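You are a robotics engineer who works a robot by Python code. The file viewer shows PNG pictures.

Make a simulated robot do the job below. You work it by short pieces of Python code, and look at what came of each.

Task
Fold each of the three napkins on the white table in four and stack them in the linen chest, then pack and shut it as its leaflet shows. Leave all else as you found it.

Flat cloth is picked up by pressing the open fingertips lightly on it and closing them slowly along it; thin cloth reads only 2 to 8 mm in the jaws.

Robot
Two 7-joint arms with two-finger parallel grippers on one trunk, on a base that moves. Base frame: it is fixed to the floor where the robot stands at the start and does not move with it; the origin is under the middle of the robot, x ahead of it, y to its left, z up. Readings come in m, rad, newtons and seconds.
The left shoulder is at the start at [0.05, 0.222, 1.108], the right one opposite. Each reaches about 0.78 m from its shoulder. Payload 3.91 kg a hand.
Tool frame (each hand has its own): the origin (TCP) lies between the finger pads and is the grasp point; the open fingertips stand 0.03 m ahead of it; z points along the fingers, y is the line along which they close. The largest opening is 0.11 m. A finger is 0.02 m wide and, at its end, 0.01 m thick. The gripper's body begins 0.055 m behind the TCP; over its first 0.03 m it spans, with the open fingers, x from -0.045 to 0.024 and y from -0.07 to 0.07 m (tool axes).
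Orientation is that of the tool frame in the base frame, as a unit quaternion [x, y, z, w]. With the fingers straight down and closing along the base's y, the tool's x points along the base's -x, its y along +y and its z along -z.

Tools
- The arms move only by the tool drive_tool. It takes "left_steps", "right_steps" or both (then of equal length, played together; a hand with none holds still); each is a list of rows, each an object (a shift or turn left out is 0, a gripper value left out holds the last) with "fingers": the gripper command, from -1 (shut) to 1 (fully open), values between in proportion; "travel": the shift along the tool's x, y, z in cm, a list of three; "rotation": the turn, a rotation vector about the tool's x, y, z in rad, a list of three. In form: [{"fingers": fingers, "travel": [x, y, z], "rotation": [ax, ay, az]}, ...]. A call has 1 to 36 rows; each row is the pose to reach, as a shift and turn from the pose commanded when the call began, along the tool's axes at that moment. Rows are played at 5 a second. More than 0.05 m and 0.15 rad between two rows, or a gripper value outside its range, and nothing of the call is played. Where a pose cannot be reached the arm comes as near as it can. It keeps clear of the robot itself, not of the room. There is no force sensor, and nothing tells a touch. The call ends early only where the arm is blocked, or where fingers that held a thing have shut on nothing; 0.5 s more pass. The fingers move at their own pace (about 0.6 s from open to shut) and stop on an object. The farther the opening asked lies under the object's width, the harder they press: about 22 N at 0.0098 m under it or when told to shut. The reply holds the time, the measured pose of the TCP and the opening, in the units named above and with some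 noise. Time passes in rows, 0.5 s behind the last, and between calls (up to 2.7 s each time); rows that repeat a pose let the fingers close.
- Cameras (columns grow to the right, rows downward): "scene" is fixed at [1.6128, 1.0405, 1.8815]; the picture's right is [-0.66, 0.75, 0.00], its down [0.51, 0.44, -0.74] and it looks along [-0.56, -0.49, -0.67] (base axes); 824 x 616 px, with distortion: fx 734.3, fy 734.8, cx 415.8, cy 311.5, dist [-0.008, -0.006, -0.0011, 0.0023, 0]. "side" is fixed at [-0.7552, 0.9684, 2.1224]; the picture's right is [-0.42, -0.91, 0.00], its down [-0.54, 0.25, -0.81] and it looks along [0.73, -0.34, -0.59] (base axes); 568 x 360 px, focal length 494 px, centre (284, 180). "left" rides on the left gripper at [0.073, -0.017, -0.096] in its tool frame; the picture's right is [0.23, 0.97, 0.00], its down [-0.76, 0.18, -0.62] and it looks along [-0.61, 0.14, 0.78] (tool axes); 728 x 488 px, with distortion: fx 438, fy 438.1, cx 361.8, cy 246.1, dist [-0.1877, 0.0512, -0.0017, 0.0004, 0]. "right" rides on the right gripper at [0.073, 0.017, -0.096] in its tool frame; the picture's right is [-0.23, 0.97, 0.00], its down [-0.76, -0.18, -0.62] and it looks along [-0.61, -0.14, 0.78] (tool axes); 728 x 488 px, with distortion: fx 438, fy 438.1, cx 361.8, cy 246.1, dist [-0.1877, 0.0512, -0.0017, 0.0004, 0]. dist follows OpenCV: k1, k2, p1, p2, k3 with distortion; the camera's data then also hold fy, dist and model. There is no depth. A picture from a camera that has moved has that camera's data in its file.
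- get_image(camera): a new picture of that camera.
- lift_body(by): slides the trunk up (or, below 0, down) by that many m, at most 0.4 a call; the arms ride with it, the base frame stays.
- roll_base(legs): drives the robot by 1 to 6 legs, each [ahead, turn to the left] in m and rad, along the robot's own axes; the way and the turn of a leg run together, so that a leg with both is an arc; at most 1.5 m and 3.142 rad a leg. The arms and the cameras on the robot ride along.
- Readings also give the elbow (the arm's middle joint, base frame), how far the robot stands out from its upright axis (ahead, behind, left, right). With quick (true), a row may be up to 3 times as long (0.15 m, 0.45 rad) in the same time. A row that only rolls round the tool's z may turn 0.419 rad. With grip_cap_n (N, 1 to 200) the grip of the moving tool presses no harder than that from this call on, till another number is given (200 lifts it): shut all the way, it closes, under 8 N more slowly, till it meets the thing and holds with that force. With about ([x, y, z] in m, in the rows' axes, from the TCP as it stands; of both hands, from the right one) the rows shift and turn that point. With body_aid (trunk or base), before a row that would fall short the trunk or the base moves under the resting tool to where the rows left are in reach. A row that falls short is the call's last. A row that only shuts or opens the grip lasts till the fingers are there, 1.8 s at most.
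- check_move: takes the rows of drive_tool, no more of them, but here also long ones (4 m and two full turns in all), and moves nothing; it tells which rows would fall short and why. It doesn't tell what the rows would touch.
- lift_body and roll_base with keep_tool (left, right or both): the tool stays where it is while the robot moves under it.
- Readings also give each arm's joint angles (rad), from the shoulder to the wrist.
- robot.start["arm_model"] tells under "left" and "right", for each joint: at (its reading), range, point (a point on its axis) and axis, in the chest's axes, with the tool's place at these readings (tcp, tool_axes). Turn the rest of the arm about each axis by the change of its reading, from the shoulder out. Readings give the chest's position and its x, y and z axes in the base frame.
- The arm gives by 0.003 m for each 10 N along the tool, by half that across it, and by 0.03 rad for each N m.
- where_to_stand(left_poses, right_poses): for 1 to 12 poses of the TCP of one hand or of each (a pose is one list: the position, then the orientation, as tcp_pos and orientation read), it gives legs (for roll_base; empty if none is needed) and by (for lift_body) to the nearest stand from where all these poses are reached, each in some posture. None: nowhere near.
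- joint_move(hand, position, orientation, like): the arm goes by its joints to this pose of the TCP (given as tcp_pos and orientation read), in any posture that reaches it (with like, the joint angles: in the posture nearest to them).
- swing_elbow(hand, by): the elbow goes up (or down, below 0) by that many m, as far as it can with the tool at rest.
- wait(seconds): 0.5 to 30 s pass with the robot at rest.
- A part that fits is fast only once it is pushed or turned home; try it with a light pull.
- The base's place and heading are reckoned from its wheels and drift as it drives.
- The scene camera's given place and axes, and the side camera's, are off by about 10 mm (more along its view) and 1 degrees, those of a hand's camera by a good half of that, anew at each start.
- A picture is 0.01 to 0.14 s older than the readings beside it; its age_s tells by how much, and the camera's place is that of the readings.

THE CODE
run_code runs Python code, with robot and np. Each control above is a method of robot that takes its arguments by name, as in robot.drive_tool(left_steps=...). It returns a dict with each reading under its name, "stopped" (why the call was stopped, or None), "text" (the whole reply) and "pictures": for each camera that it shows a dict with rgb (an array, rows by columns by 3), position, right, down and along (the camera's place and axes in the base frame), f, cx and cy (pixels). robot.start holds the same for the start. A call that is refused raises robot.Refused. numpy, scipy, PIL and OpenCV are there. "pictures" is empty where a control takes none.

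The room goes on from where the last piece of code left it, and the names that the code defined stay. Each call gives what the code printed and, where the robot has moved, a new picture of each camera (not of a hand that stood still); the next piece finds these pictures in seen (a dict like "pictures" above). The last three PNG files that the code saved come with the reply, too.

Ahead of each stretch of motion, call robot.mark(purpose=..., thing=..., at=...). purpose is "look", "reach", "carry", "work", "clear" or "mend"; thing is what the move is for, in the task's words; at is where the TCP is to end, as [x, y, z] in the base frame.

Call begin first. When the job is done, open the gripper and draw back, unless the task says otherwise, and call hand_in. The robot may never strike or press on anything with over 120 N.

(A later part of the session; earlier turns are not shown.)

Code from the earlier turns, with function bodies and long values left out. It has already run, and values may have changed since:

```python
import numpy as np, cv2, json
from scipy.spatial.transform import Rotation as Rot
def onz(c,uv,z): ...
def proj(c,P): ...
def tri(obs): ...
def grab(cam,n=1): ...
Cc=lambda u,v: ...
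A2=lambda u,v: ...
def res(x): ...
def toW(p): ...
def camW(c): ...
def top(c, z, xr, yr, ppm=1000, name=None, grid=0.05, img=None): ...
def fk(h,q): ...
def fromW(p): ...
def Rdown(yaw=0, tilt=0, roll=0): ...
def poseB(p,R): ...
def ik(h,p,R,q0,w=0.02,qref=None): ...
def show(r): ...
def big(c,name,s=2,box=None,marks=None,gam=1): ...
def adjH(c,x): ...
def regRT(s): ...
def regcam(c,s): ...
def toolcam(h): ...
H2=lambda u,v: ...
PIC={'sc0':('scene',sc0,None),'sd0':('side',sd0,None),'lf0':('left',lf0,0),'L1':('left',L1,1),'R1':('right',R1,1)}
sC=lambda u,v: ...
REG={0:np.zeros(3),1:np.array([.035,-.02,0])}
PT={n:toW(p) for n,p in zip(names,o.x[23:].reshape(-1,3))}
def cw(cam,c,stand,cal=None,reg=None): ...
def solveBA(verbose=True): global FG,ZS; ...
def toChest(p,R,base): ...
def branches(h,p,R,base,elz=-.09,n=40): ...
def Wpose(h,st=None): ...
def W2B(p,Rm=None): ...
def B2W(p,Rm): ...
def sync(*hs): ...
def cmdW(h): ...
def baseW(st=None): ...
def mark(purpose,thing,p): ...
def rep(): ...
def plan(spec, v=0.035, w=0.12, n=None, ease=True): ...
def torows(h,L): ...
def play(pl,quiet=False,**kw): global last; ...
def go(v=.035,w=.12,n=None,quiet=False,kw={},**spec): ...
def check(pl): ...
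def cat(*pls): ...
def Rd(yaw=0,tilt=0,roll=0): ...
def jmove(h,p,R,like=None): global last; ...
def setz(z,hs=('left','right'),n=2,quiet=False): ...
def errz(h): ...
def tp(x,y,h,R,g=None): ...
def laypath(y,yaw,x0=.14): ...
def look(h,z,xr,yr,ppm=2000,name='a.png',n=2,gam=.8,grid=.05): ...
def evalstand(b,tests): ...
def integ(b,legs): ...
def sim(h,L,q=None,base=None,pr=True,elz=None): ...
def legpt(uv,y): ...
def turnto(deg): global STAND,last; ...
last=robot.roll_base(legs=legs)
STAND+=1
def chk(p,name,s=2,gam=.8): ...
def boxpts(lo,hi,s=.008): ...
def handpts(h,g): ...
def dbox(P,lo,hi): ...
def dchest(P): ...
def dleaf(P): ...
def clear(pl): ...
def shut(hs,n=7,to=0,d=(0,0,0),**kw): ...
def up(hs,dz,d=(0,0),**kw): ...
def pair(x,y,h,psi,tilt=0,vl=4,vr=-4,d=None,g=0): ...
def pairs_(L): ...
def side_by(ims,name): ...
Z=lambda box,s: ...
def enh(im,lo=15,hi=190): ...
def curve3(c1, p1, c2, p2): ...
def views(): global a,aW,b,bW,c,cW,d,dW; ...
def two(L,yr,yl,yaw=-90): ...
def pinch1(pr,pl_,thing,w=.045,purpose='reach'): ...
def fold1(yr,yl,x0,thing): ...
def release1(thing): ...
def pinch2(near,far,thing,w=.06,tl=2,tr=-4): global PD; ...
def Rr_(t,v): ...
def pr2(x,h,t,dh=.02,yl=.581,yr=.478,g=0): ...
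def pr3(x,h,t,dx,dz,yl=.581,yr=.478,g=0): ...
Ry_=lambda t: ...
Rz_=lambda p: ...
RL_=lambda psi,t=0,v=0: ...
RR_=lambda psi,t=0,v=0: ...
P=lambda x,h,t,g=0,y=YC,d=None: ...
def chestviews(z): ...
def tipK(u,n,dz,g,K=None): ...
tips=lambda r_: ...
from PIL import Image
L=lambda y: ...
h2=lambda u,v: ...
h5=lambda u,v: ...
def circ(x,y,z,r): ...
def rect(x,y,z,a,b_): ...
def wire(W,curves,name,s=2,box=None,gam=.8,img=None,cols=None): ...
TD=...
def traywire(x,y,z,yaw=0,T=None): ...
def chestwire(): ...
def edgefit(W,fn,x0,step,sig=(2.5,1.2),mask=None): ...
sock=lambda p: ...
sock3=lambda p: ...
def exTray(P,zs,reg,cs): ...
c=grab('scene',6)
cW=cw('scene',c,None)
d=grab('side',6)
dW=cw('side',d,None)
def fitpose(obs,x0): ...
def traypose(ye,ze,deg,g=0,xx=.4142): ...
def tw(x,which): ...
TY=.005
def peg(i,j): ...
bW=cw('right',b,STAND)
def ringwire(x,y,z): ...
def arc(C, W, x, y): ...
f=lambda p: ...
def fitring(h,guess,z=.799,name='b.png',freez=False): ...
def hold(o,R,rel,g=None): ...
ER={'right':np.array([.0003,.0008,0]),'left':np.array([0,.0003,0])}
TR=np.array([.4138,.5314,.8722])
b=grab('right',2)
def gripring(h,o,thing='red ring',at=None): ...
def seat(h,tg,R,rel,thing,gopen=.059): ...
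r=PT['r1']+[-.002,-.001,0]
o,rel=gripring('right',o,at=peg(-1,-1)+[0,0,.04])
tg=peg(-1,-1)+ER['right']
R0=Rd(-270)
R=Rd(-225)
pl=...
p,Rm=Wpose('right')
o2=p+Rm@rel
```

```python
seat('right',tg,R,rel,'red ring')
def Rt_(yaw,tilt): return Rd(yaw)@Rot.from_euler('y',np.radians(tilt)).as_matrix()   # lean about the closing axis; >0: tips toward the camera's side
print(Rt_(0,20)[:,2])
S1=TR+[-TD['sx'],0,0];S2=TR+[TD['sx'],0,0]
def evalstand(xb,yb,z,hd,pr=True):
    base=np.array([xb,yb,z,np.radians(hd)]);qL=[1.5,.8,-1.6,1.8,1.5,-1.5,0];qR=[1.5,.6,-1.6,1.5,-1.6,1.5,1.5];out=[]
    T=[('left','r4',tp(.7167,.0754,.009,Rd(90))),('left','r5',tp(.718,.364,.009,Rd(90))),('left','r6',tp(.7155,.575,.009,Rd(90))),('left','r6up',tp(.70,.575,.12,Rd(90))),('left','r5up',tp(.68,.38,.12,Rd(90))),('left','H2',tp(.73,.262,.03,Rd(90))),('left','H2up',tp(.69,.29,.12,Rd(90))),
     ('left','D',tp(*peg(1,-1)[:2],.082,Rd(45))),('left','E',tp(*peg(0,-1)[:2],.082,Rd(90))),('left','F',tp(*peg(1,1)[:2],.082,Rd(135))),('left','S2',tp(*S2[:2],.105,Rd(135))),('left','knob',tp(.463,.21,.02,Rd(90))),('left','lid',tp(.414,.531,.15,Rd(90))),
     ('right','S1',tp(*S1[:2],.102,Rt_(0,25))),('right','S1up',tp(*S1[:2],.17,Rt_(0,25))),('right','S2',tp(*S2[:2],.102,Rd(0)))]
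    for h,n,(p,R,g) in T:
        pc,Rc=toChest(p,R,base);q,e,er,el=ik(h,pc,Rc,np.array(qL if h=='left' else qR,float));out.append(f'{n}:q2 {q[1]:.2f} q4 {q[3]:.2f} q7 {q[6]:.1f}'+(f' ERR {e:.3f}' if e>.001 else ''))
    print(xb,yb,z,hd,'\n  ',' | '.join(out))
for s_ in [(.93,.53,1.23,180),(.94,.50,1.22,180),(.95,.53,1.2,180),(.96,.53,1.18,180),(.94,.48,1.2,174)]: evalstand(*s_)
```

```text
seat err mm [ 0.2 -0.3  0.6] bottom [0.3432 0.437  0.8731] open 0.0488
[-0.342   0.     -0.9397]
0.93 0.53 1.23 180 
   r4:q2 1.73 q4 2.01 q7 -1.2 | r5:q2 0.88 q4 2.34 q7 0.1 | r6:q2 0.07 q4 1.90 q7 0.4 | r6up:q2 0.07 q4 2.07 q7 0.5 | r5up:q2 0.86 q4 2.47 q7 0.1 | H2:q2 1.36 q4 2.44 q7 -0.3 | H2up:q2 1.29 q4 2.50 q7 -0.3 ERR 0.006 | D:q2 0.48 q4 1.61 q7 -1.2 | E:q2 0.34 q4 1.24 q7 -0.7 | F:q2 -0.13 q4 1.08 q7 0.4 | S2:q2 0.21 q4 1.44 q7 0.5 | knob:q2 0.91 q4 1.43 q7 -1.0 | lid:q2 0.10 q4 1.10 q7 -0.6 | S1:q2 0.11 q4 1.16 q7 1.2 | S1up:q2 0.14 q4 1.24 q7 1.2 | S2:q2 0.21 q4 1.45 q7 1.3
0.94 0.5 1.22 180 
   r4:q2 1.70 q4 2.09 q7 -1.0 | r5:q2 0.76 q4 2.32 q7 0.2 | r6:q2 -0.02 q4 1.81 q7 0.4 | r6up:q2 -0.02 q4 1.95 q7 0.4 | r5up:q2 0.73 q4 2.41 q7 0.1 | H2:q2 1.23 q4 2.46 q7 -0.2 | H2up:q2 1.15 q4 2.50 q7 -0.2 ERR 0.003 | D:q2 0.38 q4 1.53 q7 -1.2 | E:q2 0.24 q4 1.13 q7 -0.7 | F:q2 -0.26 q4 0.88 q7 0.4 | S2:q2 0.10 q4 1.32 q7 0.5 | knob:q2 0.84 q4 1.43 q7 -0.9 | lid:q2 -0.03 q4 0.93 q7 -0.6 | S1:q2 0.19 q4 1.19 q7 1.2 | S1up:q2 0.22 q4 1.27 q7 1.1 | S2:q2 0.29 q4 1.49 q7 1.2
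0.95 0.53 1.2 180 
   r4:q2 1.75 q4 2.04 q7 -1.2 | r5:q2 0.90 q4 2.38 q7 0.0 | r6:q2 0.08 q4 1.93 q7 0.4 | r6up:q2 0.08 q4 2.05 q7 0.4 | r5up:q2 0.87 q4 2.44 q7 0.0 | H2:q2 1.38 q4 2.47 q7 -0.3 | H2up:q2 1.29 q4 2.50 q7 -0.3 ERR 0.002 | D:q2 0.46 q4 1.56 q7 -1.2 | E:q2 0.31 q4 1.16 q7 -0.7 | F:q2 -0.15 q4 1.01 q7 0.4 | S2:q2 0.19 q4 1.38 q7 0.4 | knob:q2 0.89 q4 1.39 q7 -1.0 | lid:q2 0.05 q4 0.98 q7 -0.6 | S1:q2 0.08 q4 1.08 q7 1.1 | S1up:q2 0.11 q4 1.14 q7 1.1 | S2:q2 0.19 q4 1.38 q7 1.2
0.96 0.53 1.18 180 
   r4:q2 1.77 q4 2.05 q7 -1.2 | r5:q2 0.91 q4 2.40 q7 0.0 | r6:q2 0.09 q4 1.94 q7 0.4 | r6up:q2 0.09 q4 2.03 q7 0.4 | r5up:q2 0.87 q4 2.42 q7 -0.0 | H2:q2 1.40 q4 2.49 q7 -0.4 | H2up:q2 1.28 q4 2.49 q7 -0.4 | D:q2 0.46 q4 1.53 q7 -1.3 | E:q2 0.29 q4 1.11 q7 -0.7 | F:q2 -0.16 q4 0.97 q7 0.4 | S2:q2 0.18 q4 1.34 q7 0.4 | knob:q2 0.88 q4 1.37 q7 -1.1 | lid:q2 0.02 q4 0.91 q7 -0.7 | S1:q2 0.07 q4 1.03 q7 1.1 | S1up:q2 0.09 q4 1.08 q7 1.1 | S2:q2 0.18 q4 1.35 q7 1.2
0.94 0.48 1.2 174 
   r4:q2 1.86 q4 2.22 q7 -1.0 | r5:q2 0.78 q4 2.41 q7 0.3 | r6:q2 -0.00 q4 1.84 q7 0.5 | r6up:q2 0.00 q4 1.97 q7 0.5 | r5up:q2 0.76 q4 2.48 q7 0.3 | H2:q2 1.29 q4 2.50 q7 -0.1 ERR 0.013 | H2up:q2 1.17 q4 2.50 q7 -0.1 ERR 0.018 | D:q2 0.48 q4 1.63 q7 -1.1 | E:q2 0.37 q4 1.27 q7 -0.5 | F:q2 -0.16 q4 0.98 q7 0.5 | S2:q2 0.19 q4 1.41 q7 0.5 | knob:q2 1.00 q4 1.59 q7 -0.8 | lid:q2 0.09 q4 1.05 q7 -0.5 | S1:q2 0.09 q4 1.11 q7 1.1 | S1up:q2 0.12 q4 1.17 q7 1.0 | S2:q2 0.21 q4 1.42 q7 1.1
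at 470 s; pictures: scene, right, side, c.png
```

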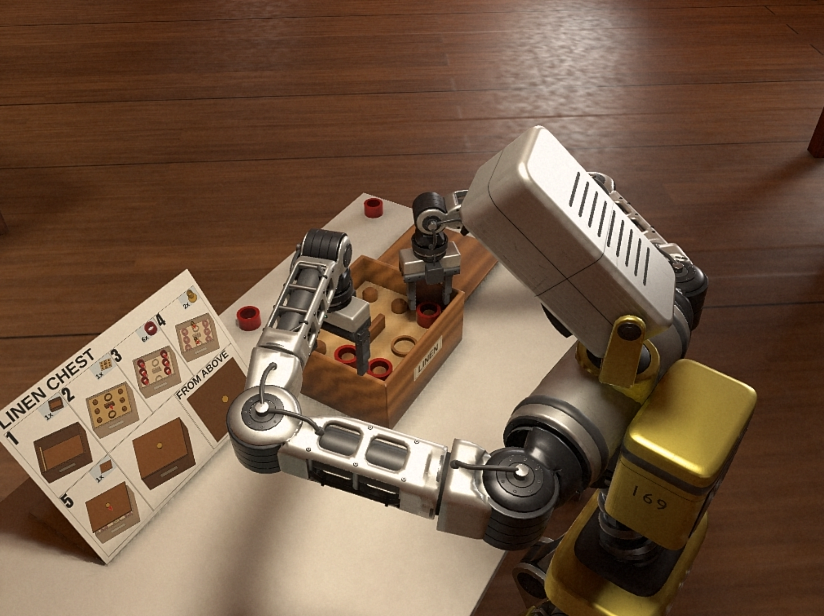

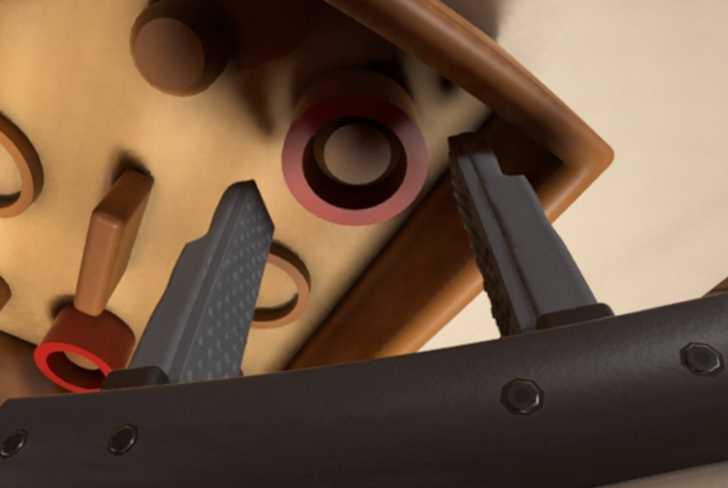

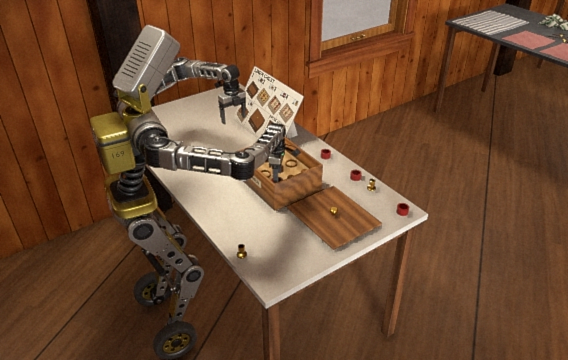

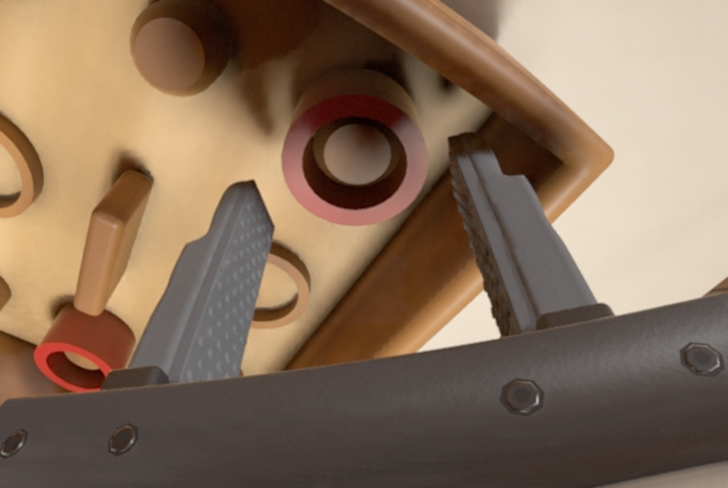

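```python
print(last['stands out'])
b0=baseW();legs=[[-.33,0],[0,np.radians(-90)-b0[3]],[.82,0],[.707,np.pi/2],[.9,0],[.707,np.pi/2],[.28,0],[.471,np.pi/2],[.09,0]]
def track(b0,legs):
    x,y,h=b0[0],b0[1],b0[3];T=[]
    for d_,t_ in legs:
        for k in range(20):
            h+=t_/40;x+=d_/20*np.cos(h);y+=d_/20*np.sin(h);h+=t_/40;T.append((x,y,h))
    return np.array(T)
T=track(b0,legs);print(T[19::20].round(3))
cv=[np.c_[T[:,0]+s*np.sin(T[:,2]),T[:,1]-s*np.cos(T[:,2]),0*T[:,0]] for s in(0,.3,-.3)]
views();wire(cW,cv,'s.png',1.5);wire(dW,cv,'d.png',2.2)
print('red leg',onz(cW,[(815,155)],0),'other table',onz(dW,[(437,112),(483,106)],0),'scene left',onz(cW,[(5,235)],0))
```

```text
[0.58, 0.29, 0.4, 0.47]
[[-0.456  0.771 -0.125]
 [-0.456  0.771 -1.571]
 [-0.456 -0.049 -1.571]
 [-0.006 -0.499  0.   ]
 [ 0.894 -0.499  0.   ]
 [ 1.344 -0.049  1.571]
 [ 1.344  0.231  1.571]
 [ 1.044  0.531  3.142]
 [ 0.954  0.531  3.142]]
red leg [[-0.267  -2.4875  0.    ]] other table [[2.7529 1.4703 0.    ]
 [3.1796 1.3075 0.    ]] scene left [[2.7025 0.0668 0.    ]]
at 470 s; pictures: s.png, d.png
```

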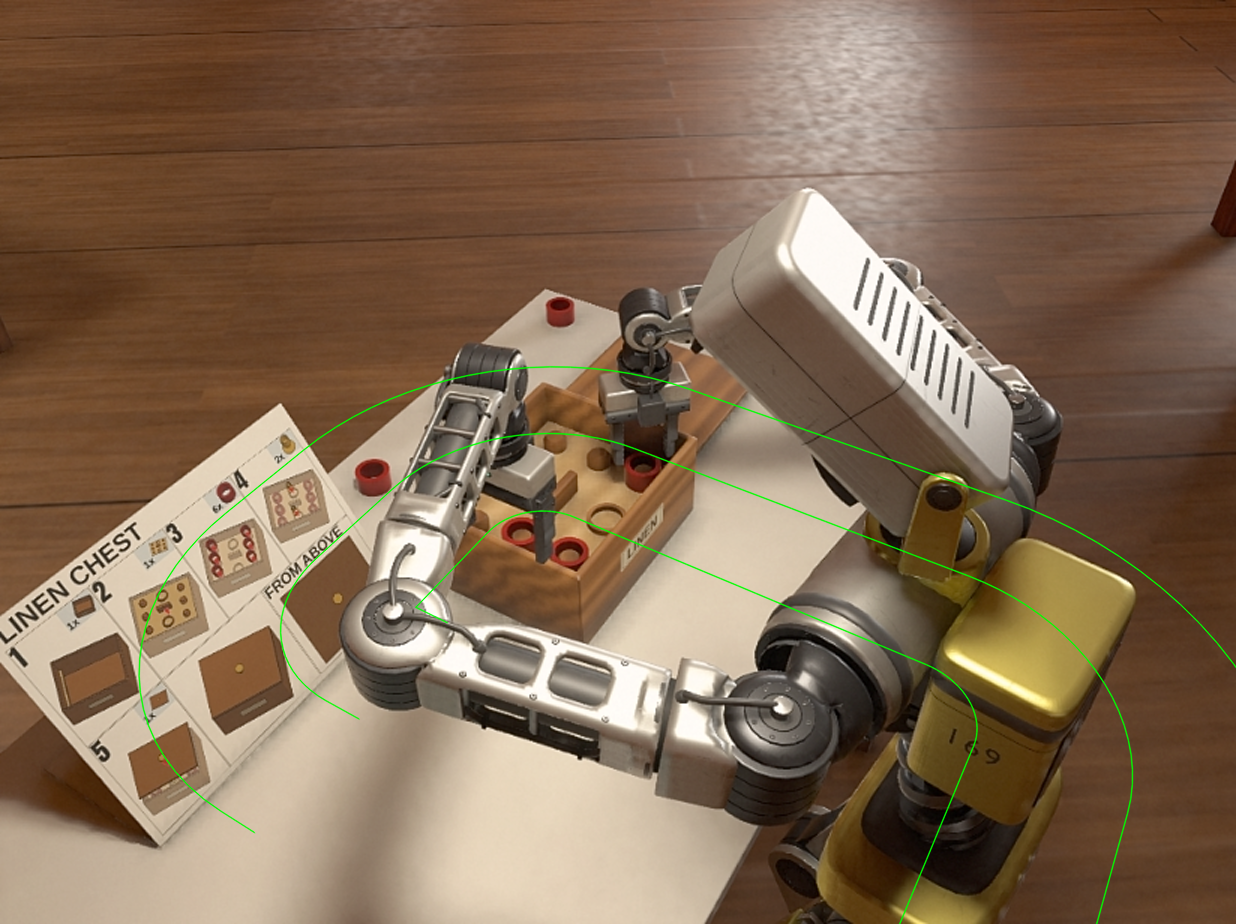

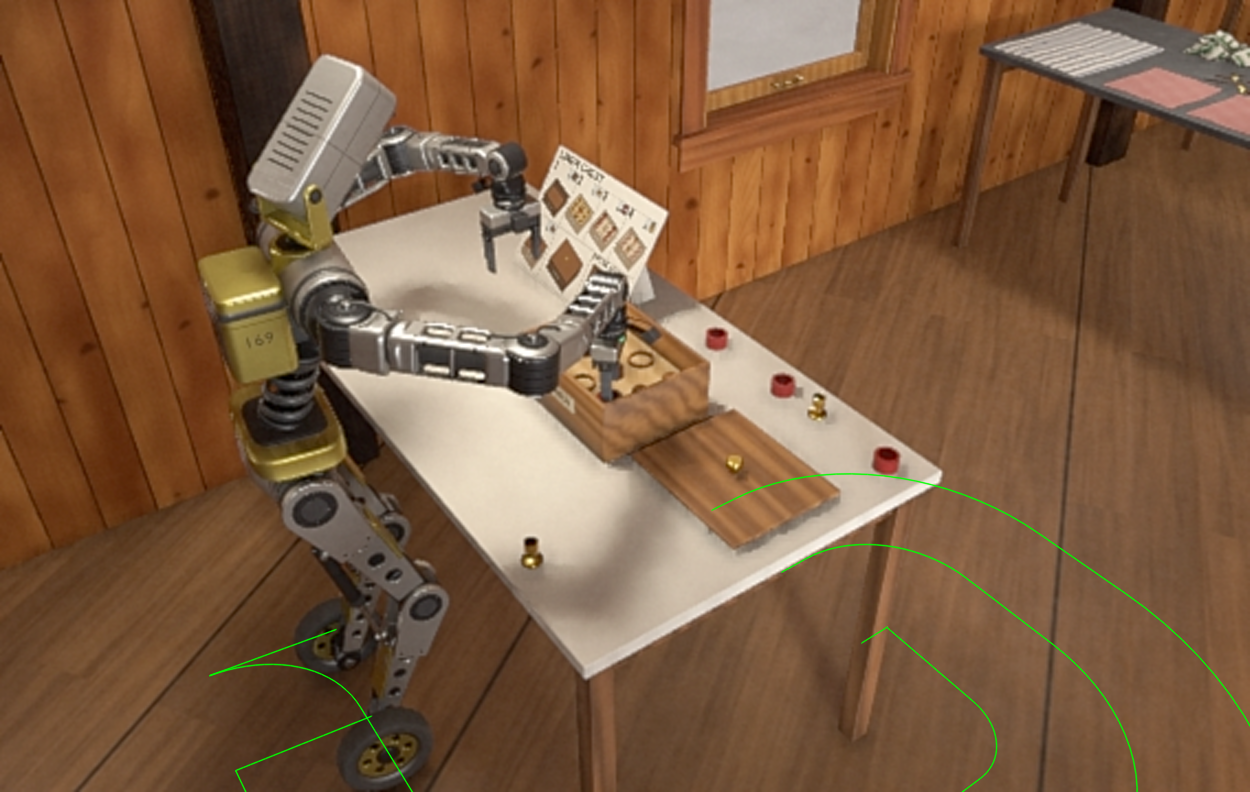

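```python
W9=cw(*PIC['L9'])
print(onz(W9,[h2(230,589)],.803),tri([(W9,h2(219,631)),(dW,((531+.5)/2.2-.5,(541+.5)/2.2-.5))]),onz(W9,[h2(1018,624)],.803),tri([(W9,h2(1028,658)),(dW,((818+.5)/2.2-.5,(397+.5)/2.2-.5))]))
H1=onz(W9,[h2(230,589)],.803)[0];RH=Rt_(-240,24)
def hgrip(o,R,back=0,g=None):   # pads' centre line crosses the holder's axis 43 mm up; tips 14 mm farther
    c_=np.array([o[0],o[1],o[2]+.043]);return (c_+R[:,2]*(.014-.03-back),R,g)
H1[2]=.799;p,R=cmdW('right');pL,RL=cmdW('left')
def rel2W(ahead,left,z,b=None):
    b=baseW() if b is None else b;return np.array([b[0]+ahead*np.cos(b[3])-left*np.sin(b[3]),b[1]+ahead*np.sin(b[3])+left*np.cos(b[3]),z])
pT=rel2W(.37,.18,1.06)
pl=plan(dict(right=[tp(p[0]-.003,p[1],.155,Rd(-225),.06),tp(.22,.37,.165,Rt_(-232,8),.058),hgrip(H1+[.025,.015,.01],Rt_(-238,20),.07,.056),hgrip(H1,RH,.05,.055)],
  left=[(pL+(pT-pL)*.1,RL,.088),(pL+(pT-pL)*.5,Rd(-93),.08),(pL+(pT-pL)*.92,Rd(-96),.074),(pT,Rd(-97),.072)]),v=[.025,.04,.04,.02]);check(pl);clear(pl)
```

```text
[[0.0477 0.2432 0.803 ]] (array([0.0496, 0.245 , 0.8441]), [0.0, 0.0]) [[0.7268 0.2614 0.803 ]] (array([0.7194, 0.2658, 0.8453]), [0.0009, 0.0009])
14 every row is in reach
{'hh': (0.2037, 0), 'ch': (0.008, 0), 'leaf': (0.2351, 0), 'zmin': (0.8708, 13)}
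at 470 s; pictures: scene, side
```

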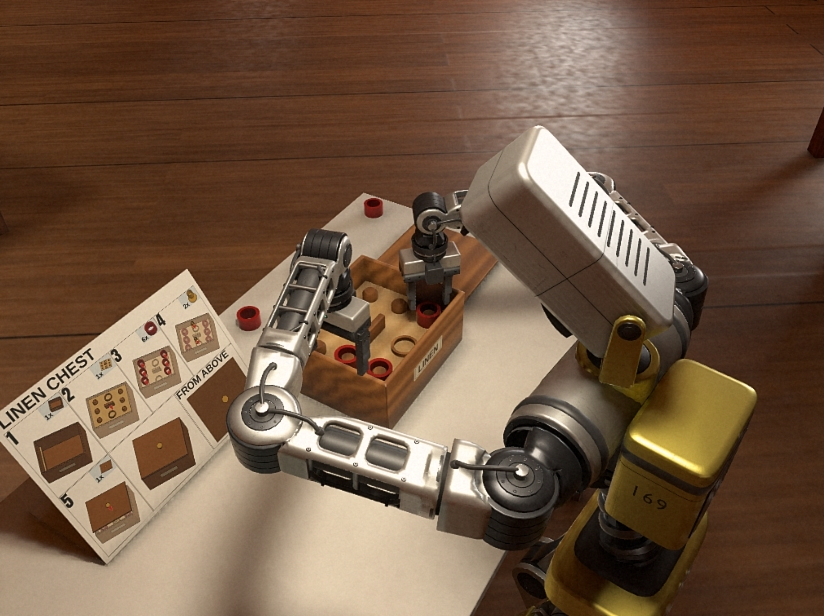

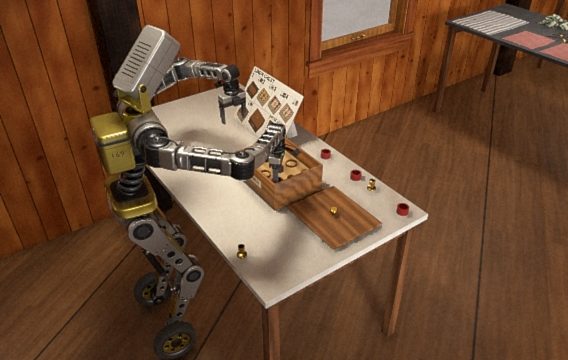

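```python
mark('reach','candle holder',hgrip(H1,RH)[0]);play(pl)
views();PIC['R15']=('right',b,STAND);u,v=proj(bW,np.array([H1+[0,0,.03]]))[0].round().astype(int);print(u,v)
big(b,'b.png',5,(u-100,max(v-100,0),u+100,v+100),gam=.7);big(PIC['L9'][1],'a.png',12,(90,275,140,330),gam=.8);big(d,'d.png',20,(230,238,254,264))
```

```text
left p [0.2608 0.8624 1.0603] err mm [ 0.3 -0.2  0.3] rot [ 0.002 -0.002  0.004] open 0.0733 q [ 1.63  0.88 -1.37  2.08  1.72 -1.76 -0.34] el [0.18 1.13 1.19]
right p [0.0338 0.2661 0.9025] err mm [-0.5 -0.3  0.2] rot [ 0.001  0.002 -0.001] open 0.0559 q [ 1.34  2.01 -1.91  2.5  -2.42  1.17  1.65] el [-0.25  0.24  1.2 ]
base [-0.129   0.7299  1.1765 -0.1246] stopped None {"left joints allow a turn about the tool's z of": [2.618, -3.316], "right joints allow a turn about the tool's z of": [1.92, -5.585]}
357 139
at 473 s; pictures: scene, right, left, side, b.png, a.png, d.png
```

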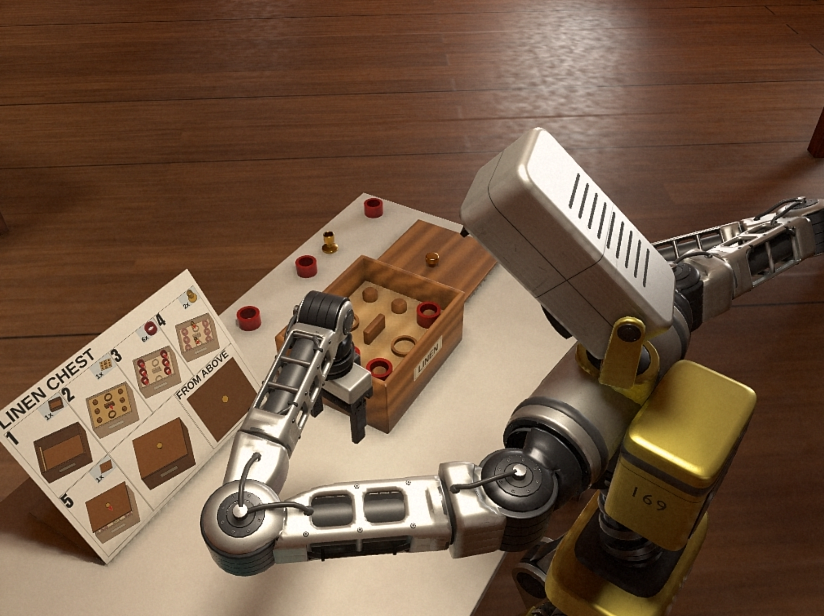

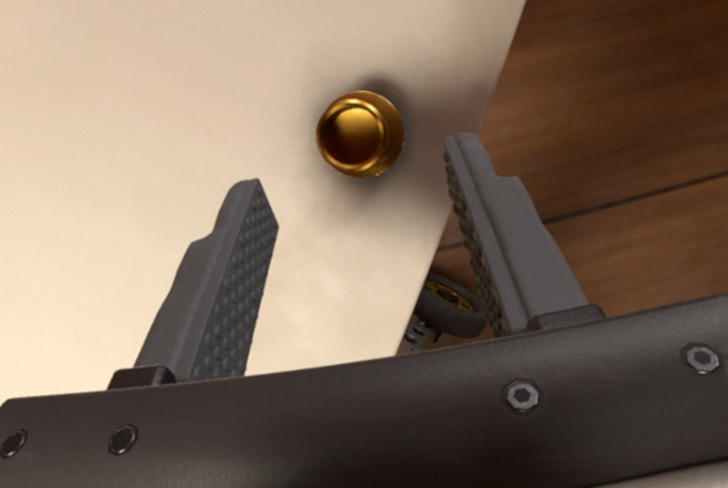

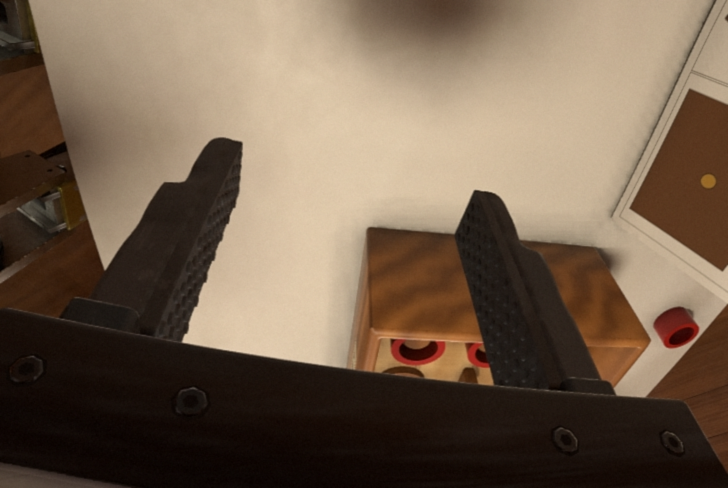

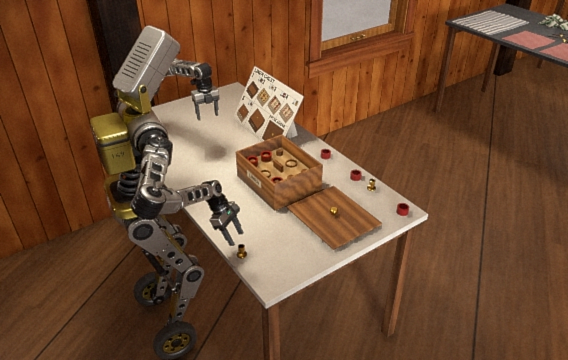

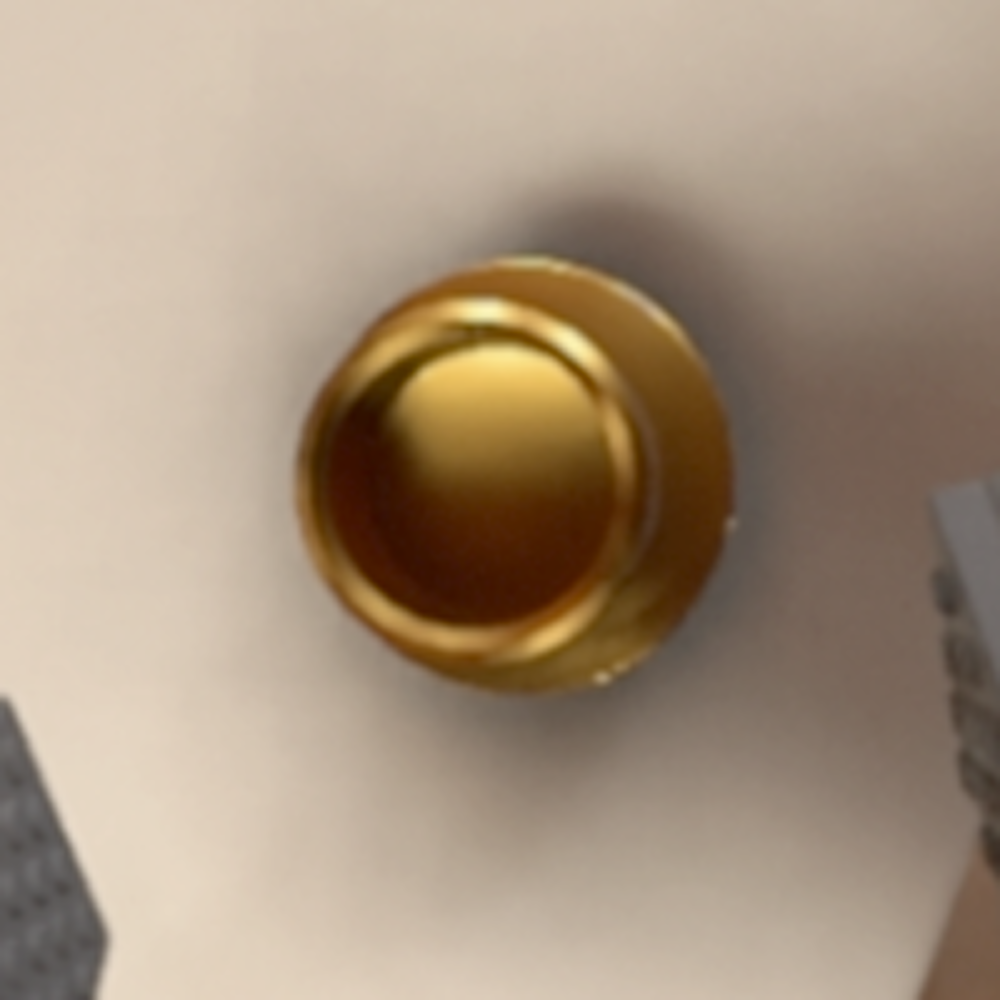

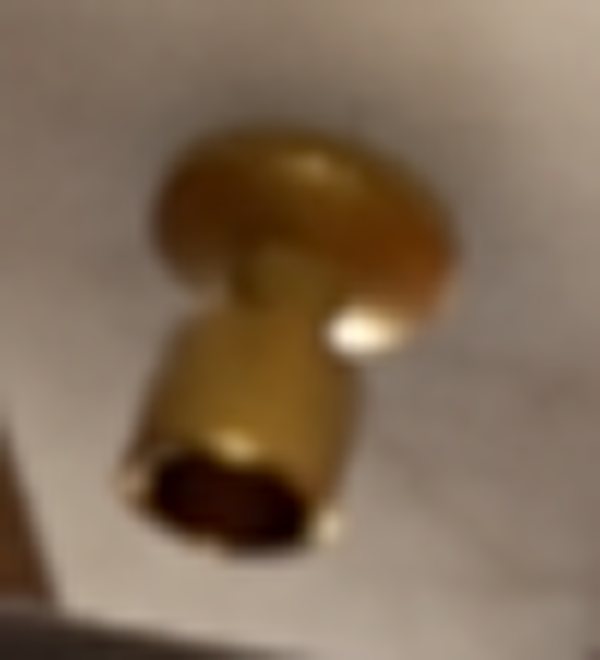

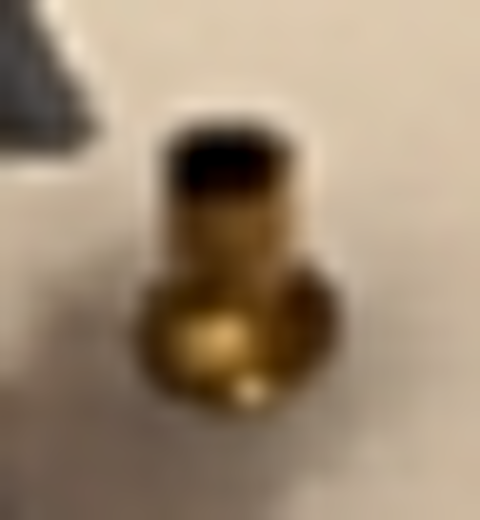

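```python
f=lambda p:[circ(p[0],p[1],.803,p[2])]
o,s=edgefit(bW,f,[H1[0],H1[1],.02],[.0007]*3,sig=(2,1));print('foot',o,s)
top_uv=(u-100+(470+.5)/5-.5,v-100+(481+.5)/5-.5)
t3=tri([(bW,top_uv),(W9,(90+(228+.5)/12-.5,275+(502+.5)/12-.5))]);print('top',t3)
o2,s=edgefit(bW,lambda p:[circ(p[0],p[1],t3[0][2],p[2])],[t3[0][0],t3[0][1],.0135],[.0004]*3,sig=(1,));print('cup',o2,s)
HD=dict(rf=o[2],hf=.004,rc=.0133,h0=.023,h1=t3[0][2]-.799)
def holdwire(x,y,z): return [circ(x,y,z+HD['hf'],HD['rf']),circ(x,y,z+HD['h0'],HD['rc']),circ(x,y,z+HD['h1'],HD['rc'])]
i1=wire(bW,holdwire(o[0],o[1],.799),None,4,(u-70,v-70,u+70,v+70));i2=wire(W9,holdwire(o[0],o[1],.799),None,10,(87,275,143,331));i3=wire(dW,holdwire(o[0],o[1],.799),None,20,(228,237,256,265))
Image.fromarray(np.hstack([i1,i2,i3])).save('a.png')
```

```text
foot [0.0495 0.2418 0.0203] 1.2142629491765837
top (array([0.0486, 0.2419, 0.8443]), [0.0005, 0.0005])
cup [0.0489 0.2418 0.0135] 1.2488995530227345
at 473 s; pictures: a.png
```

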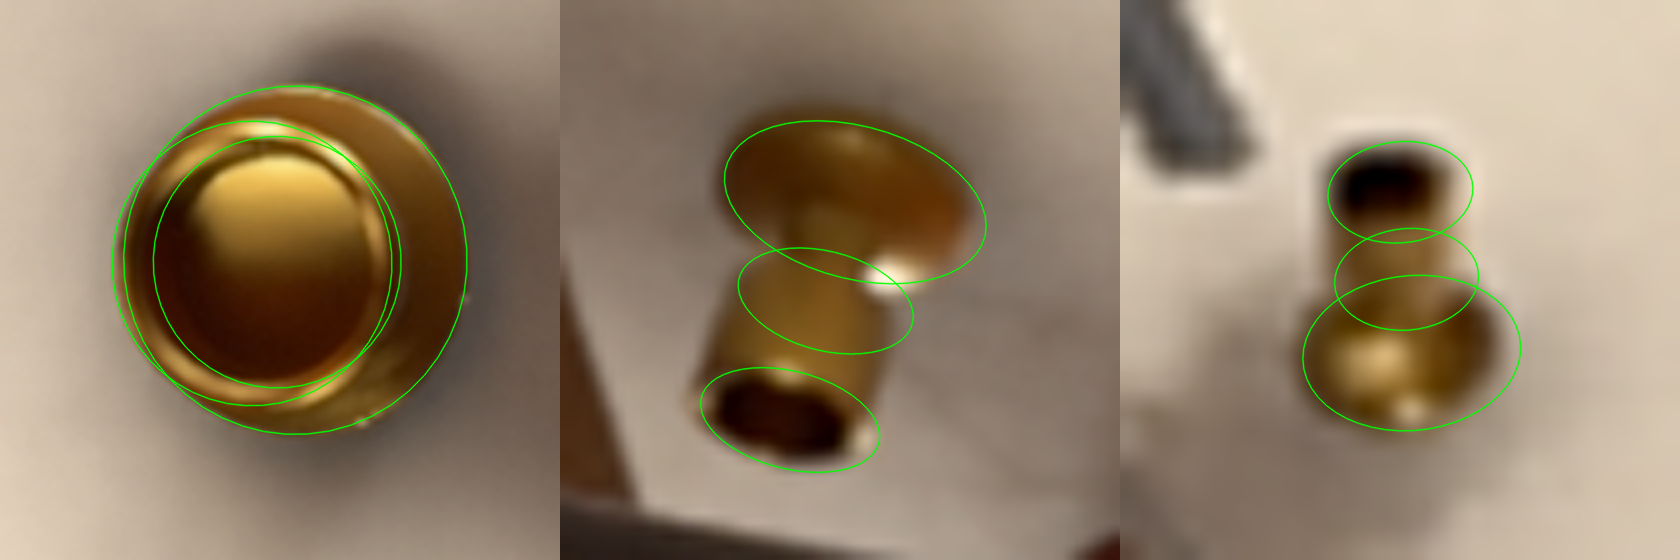

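```python
def hgrip(o,R,back=0,g=None):
    c_=np.array([o[0],o[1],o[2]+.035]);return (c_+R[:,2]*(.014-.03-back),R,g)
H1=np.array([.0492,.2418,.799]);Hc=H1+ER['right']*.6
pl=plan(dict(right=[hgrip(Hc,RH,.02,.05),hgrip(Hc,RH,0,.046)]),v=[.018,.011]);check(pl);play(pl,quiet=True)
mark('carry','candle holder',S1+[0,0,.05]);p,R=cmdW('right');play({'right':[(p,R,.016)]})
b=grab('right',3);bW=cw('right',b,STAND)
def fithold(h,guess,z,name='b.png'):
    c_=grab(h,3);W=cw(h,c_,STAND)
    f=lambda p:[circ(p[0],p[1],z+HD['h1'],.0135),circ(p[0],p[1],z+HD['hf'],HD['rf'])];best=None
    for dx,dy in((0,0),(.002,0),(-.002,0),(0,.002),(0,-.002)):
        o,s=edgefit(W,f,[guess[0]+dx,guess[1]+dy],[.0006]*2,sig=(2,1))
        if best is None or s>best[1]: best=(o,s)
    o,s=best;u,v=proj(W,np.array([[o[0],o[1],z+.03]]))[0].round().astype(int);wire(W,f(o),name,3,(max(u-130,0),max(v-110,0),min(u+130,728),min(v+110,488)))
    o=np.r_[o,z];p,R=Wpose(h);rel=R.T@(o-p);print('holder',o.round(4),'score',round(s,2),'in tool',rel.round(4));return o,rel
oH1,relH1=fithold('right',H1,.799);RH1=Wpose('right')[1]
```

```text
5 every row is in reach
left p [0.2609 0.8622 1.0604] err mm [ 0.3 -0.4  0.4] rot [ 0.002 -0.002  0.004] open 0.0733 q [ 1.63  0.88 -1.37  2.08  1.72 -1.76 -0.34] el [0.18 1.13 1.19]
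right p [0.046  0.2475 0.8482] err mm [-0.1 -0.4 -0.4] rot [ 0.001  0.001 -0.003] open 0.0263 q [ 1.31  1.86 -2.05  2.32 -2.56  1.03  1.78] el [-0.21  0.22  1.18]
base [-0.1291  0.73    1.1765 -0.1246] stopped None {"right joints allow a turn about the tool's z of": [1.571, -5.061]}
holder [0.0482 0.2421 0.799 ] score 0.84 in tool [-0.0147  0.0008  0.0473]
at 476 s; pictures: scene, right, side, b.png
```

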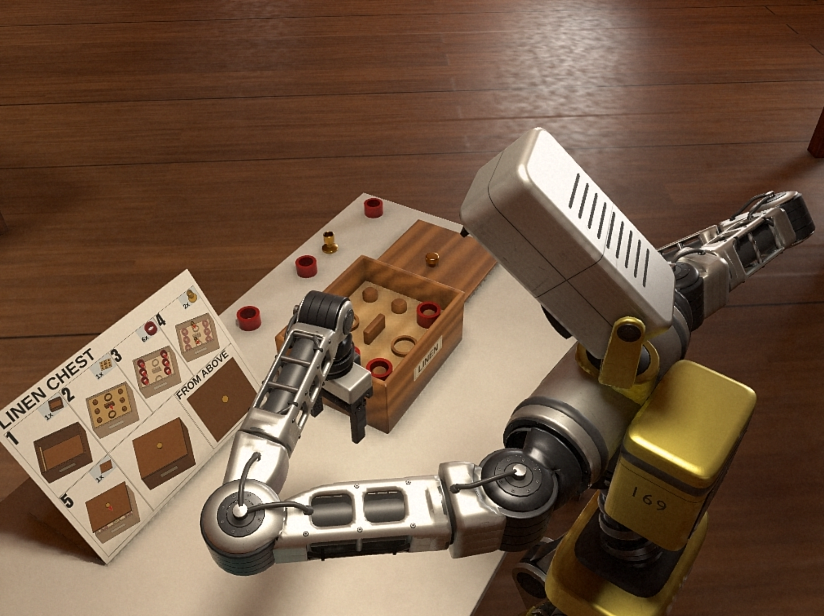

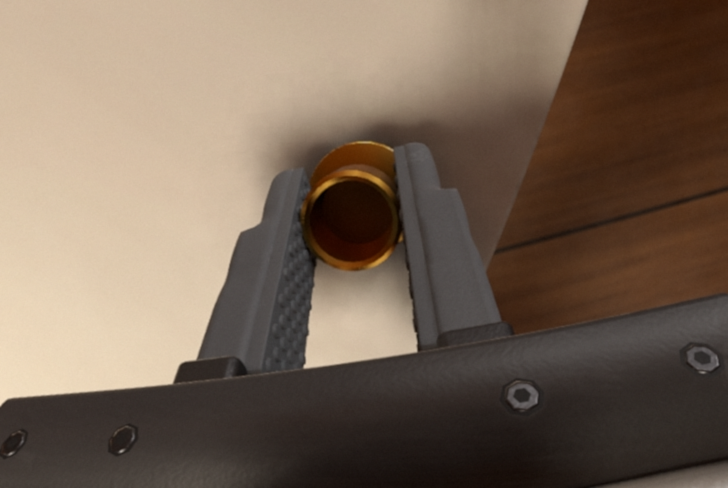

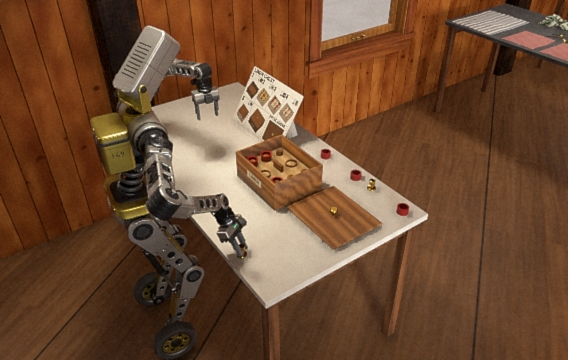

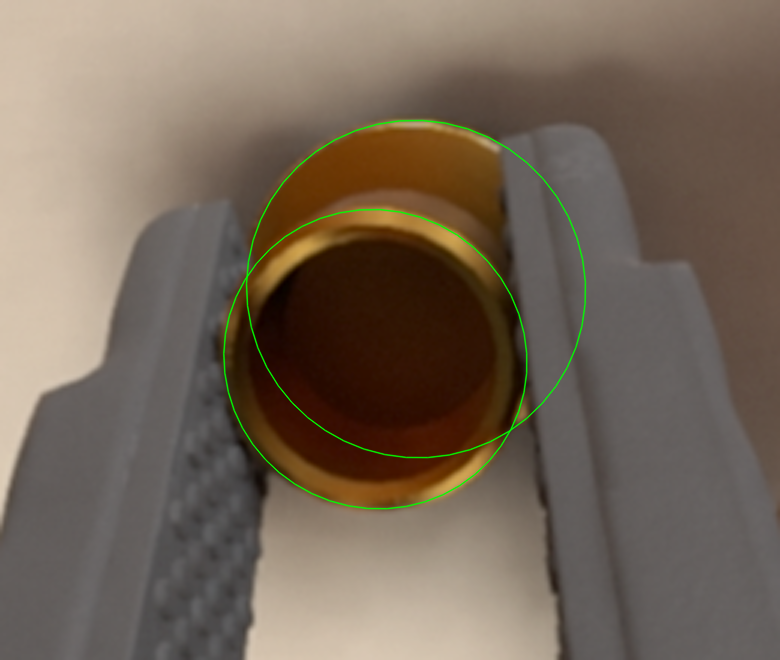

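```python
PIC['R16']=('right',grab('right',3),STAND)
hd=np.degrees(baseW()[3]);oT=rel2W(.41,-.27,1.08)
pl=plan(dict(right=[hold(oH1+[.006,0,.03],RH,relH1),hold([.16,.28,.94],Rt_(-222,24),relH1),hold(oT,Rt_(-180+hd,24),relH1)]),v=[.015,.035,.04]);check(pl);clear(pl)
sim('right',pl['right'][::3]+[pl['right'][-1]])
```

```text
13 every row is in reach
{'hh': (0.3316, 12), 'ch': (0.1276, 9), 'leaf': (0.3889, 9), 'zmin': (0.8231, 0)}
right [0.047 0.248 0.855] [ 1.31  1.88 -2.03  2.34 -2.54  1.04  1.75] 0.0 0.0 [-0.22  0.23  1.19]
right [0.073 0.252 0.908] [ 1.37  1.92 -1.84  2.4  -2.32  1.15  1.52] 0.0 0.0 [-0.23  0.23  1.19]
right [0.153 0.282 0.985] [ 1.54  1.71 -1.62  2.34 -2.03  1.39  1.31] 0.0 0.0 [-0.16  0.21  1.18]
right [0.204 0.339 1.062] [ 1.7   1.48 -1.47  2.28 -1.78  1.54  1.07] 0.0 0.0 [-0.1   0.21  1.18]
right [0.238 0.413 1.129] [ 1.83  1.21 -1.38  2.17 -1.59  1.64  0.96] 0.0 0.0 [-0.02  0.22  1.21]
right [0.238 0.413 1.129] [ 1.83  1.21 -1.38  2.17 -1.59  1.64  0.96] 0.0 0.0 [-0.02  0.22  1.21]
at 476 s; pictures: scene, side
```

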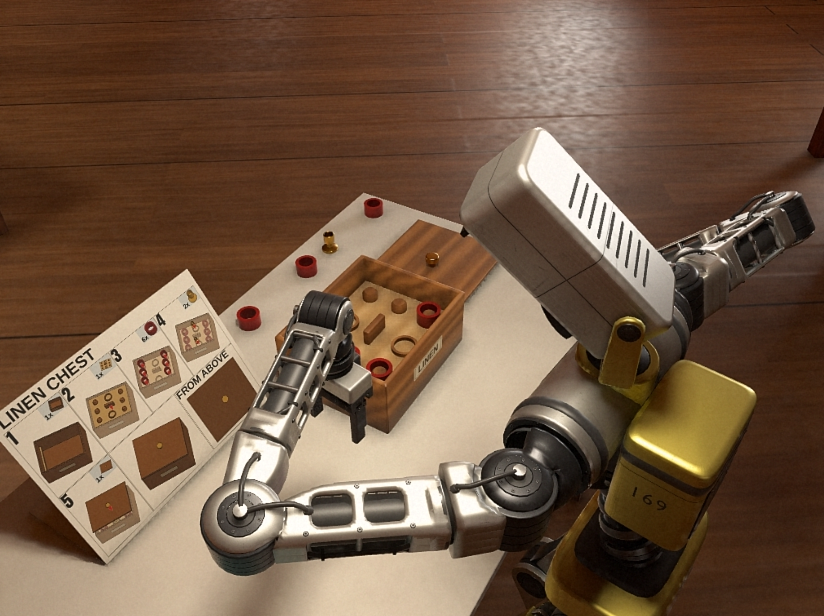

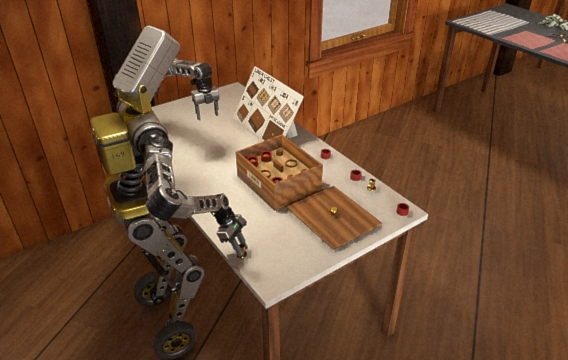

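```python
play(pl);print(last['stands out'])
mark('carry','candle holder',(.55,.80,1.18))
last=robot.lift_body(by=.048);sync();rep()
b0=baseW();legs=[[-.19,0],[-.18,float(np.radians(-90)-b0[3])],[.92,0],[.69,np.pi/2],[.88,0],[.69,np.pi/2]]
print(track(b0,legs)[19::20].round(3))
last=robot.roll_base(legs=legs);REG[STAND+1]=REG[STAND].copy();STAND+=1;sync();rep();print(last['text'][:600])
views()
```

```text
left p [0.2609 0.8621 1.0603] err mm [ 0.3 -0.5  0.3] rot [ 0.002 -0.002  0.004] open 0.0733 q [ 1.62  0.88 -1.38  2.08  1.71 -1.76 -0.34] el [0.18 1.13 1.19]
right p [0.2382 0.4121 1.1289] err mm [-0.2 -0.5 -0.3] rot [-0.001 -0.002  0.   ] open 0.0263 q [ 1.82  1.21 -1.38  2.18 -1.6   1.63  0.96] el [-0.02  0.22  1.21]
base [-0.129   0.7299  1.1799 -0.1246] stopped None {"right joints allow a turn about the tool's z of": [1.92, -3.84]}
[0.45, 0.29, 0.5, 0.56]
left p [0.2604 0.8618 1.1078] err mm [0. 0. 0.] rot [0. 0. 0.] open 0.0733 q [ 1.63  0.88 -1.38  2.09  1.72 -1.75 -0.34] el [0.18 1.13 1.24]
right p [0.2384 0.4124 1.1765] err mm [0. 0. 0.] rot [0. 0. 0.] open 0.0263 q [ 1.82  1.21 -1.38  2.18 -1.6   1.63  0.96] el [-0.02  0.22  1.26]
base [-0.1289  0.7299  1.228  -0.1246] stopped None {}
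[[-0.317  0.754 -0.125]
 [-0.426  0.877 -1.571]
 [-0.426 -0.043 -1.571]
 [ 0.013 -0.482  0.   ]
 [ 0.893 -0.482  0.   ]
 [ 1.332 -0.043  1.571]]
left p [1.1063 0.3681 1.1078] err mm [0. 0. 0.] rot [0. 0. 0.] open 0.0733 q [ 1.62  0.88 -1.38  2.08  1.71 -1.75 -0.34] el [0.86 0.23 1.24]
right p [1.5494 0.4446 1.1773] err mm [0. 0. 0.] rot [0. 0. 0.] open 0.0263 q [ 1.82  1.21 -1.38  2.18 -1.6   1.63  0.96] el [1.8  0.23 1.26]
base [1.3203 0.0165 1.228  1.6624] stopped None {'cut short': 'leg 4, 6'}
clock: 501.4
left_tcp_pos: [0.8618, -0.406, 1.1078]
left_orientation: [0.591, 0.806, 0.0, -0.001]
left_opening: 0.0733
left_joint angles: [1.623, 0.878, -1.382, 2.082, 1.714, -1.754, -0.34]
left_elbow: [0.676, -0.192, 1.243]
right_tcp_pos: [1.0258, -0.8247, 1.1773]
right_orientation: [0.967, 0.145, 0.207, -0.031]
right_opening: 0.0263
right_joint angles: [1.817, 1.208, -1.377, 2.178, -1.604, 1.63, 0.963]
right_elbow: [0.867, -1.108, 1.262]
trunk travel left (down, up): [-0.47, 0.012]
robot x, y, heading: [0.5643, -0.6821, 0.294]
stands out: [0.45, 0.29, 0.5, 0.56]
chest position: [0.5604, -0.6
at 501 s; pictures: scene, right, left, side
```

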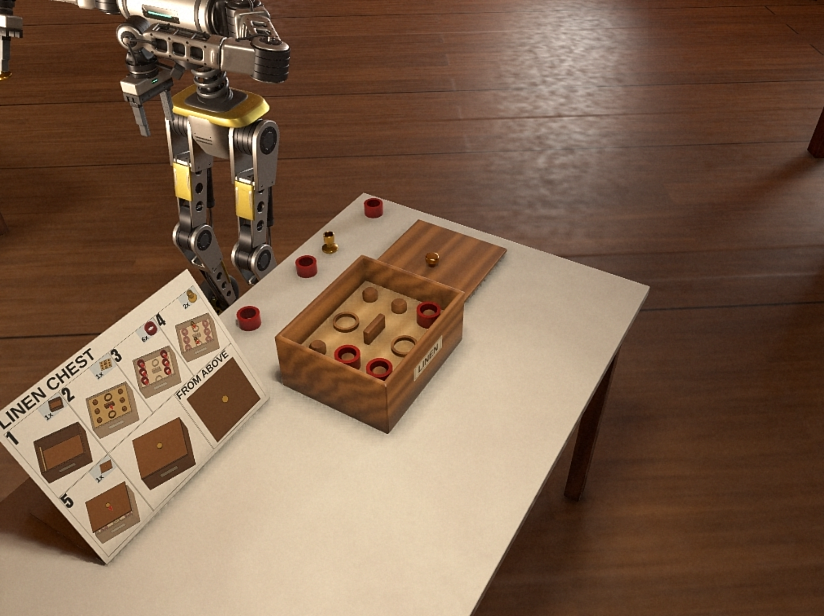

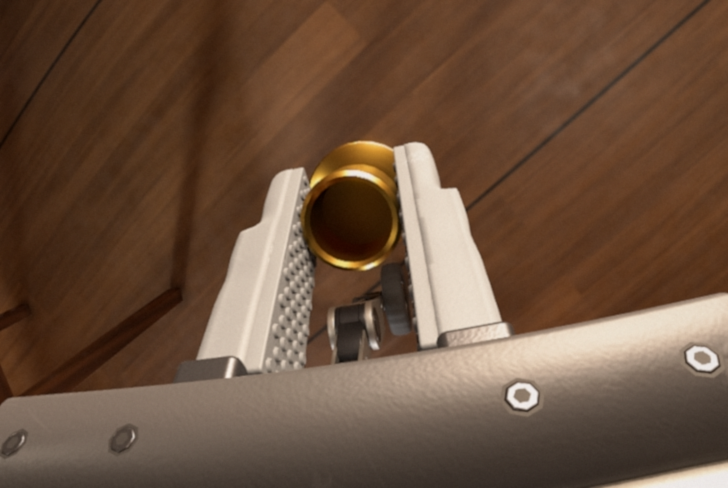

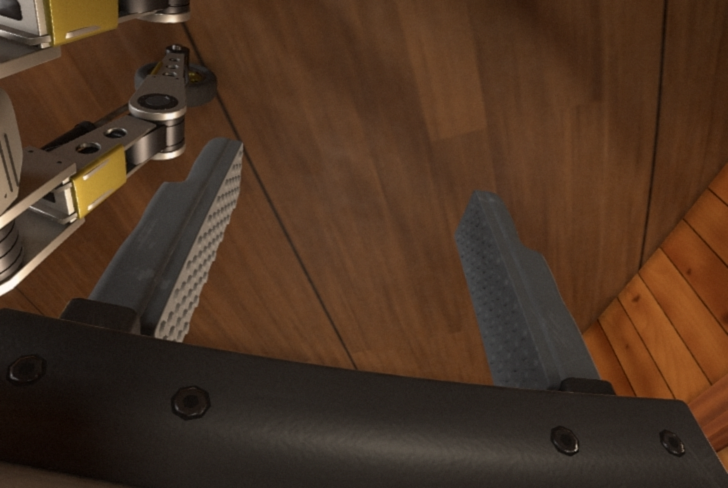

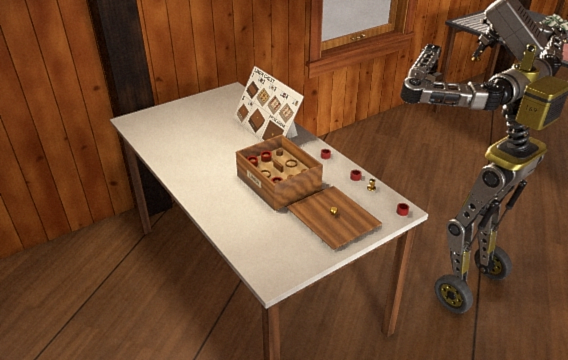

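```python
print(last['text'][600:])
pL,RL=Wpose('left');pR,RR=Wpose('right');g=last['left_opening']
pts=np.array([pL+RL@[0,s*(g/2+.005),.03] for s in(-1,1)]+[pR+RR@relH1,pR+RR@relH1+[0,0,.045]])
b0=baseW();wh=np.array([[b0[0]-s*np.sin(b0[3]),b0[1]+s*np.cos(b0[3]),.1] for s in(.25,-.25)])
big(c,'s.png',4,(0,0,240,170),marks=proj(cW,pts));big(d,'d.png',4,(380,0,568,330),marks=proj(dW,np.vstack([pts,wh])));print(proj(cW,pts),proj(dW,np.vstack([pts,wh])))
PIC['sc1']=('scene',c,None);PIC['sd1']=('side',d,None)
```

```text
863, 1.228]
chest axes: [[0.9565, 0.2918, 0.0003], [-0.2918, 0.9565, 0.0002], [-0.0002, -0.0003, 1.0]]
cut short: leg 4, 6
[[172.6438 118.7622]
 [149.5083 134.2412]
 [  1.8606  78.3704]
 [ -4.9589  60.581 ]] [[431.6761 102.4814]
 [416.5288  96.0785]
 [474.119   60.3505]
 [476.194   51.7485]
 [442.5004 297.9513]
 [494.6771 253.4777]]
at 501 s; pictures: s.png, d.png
```

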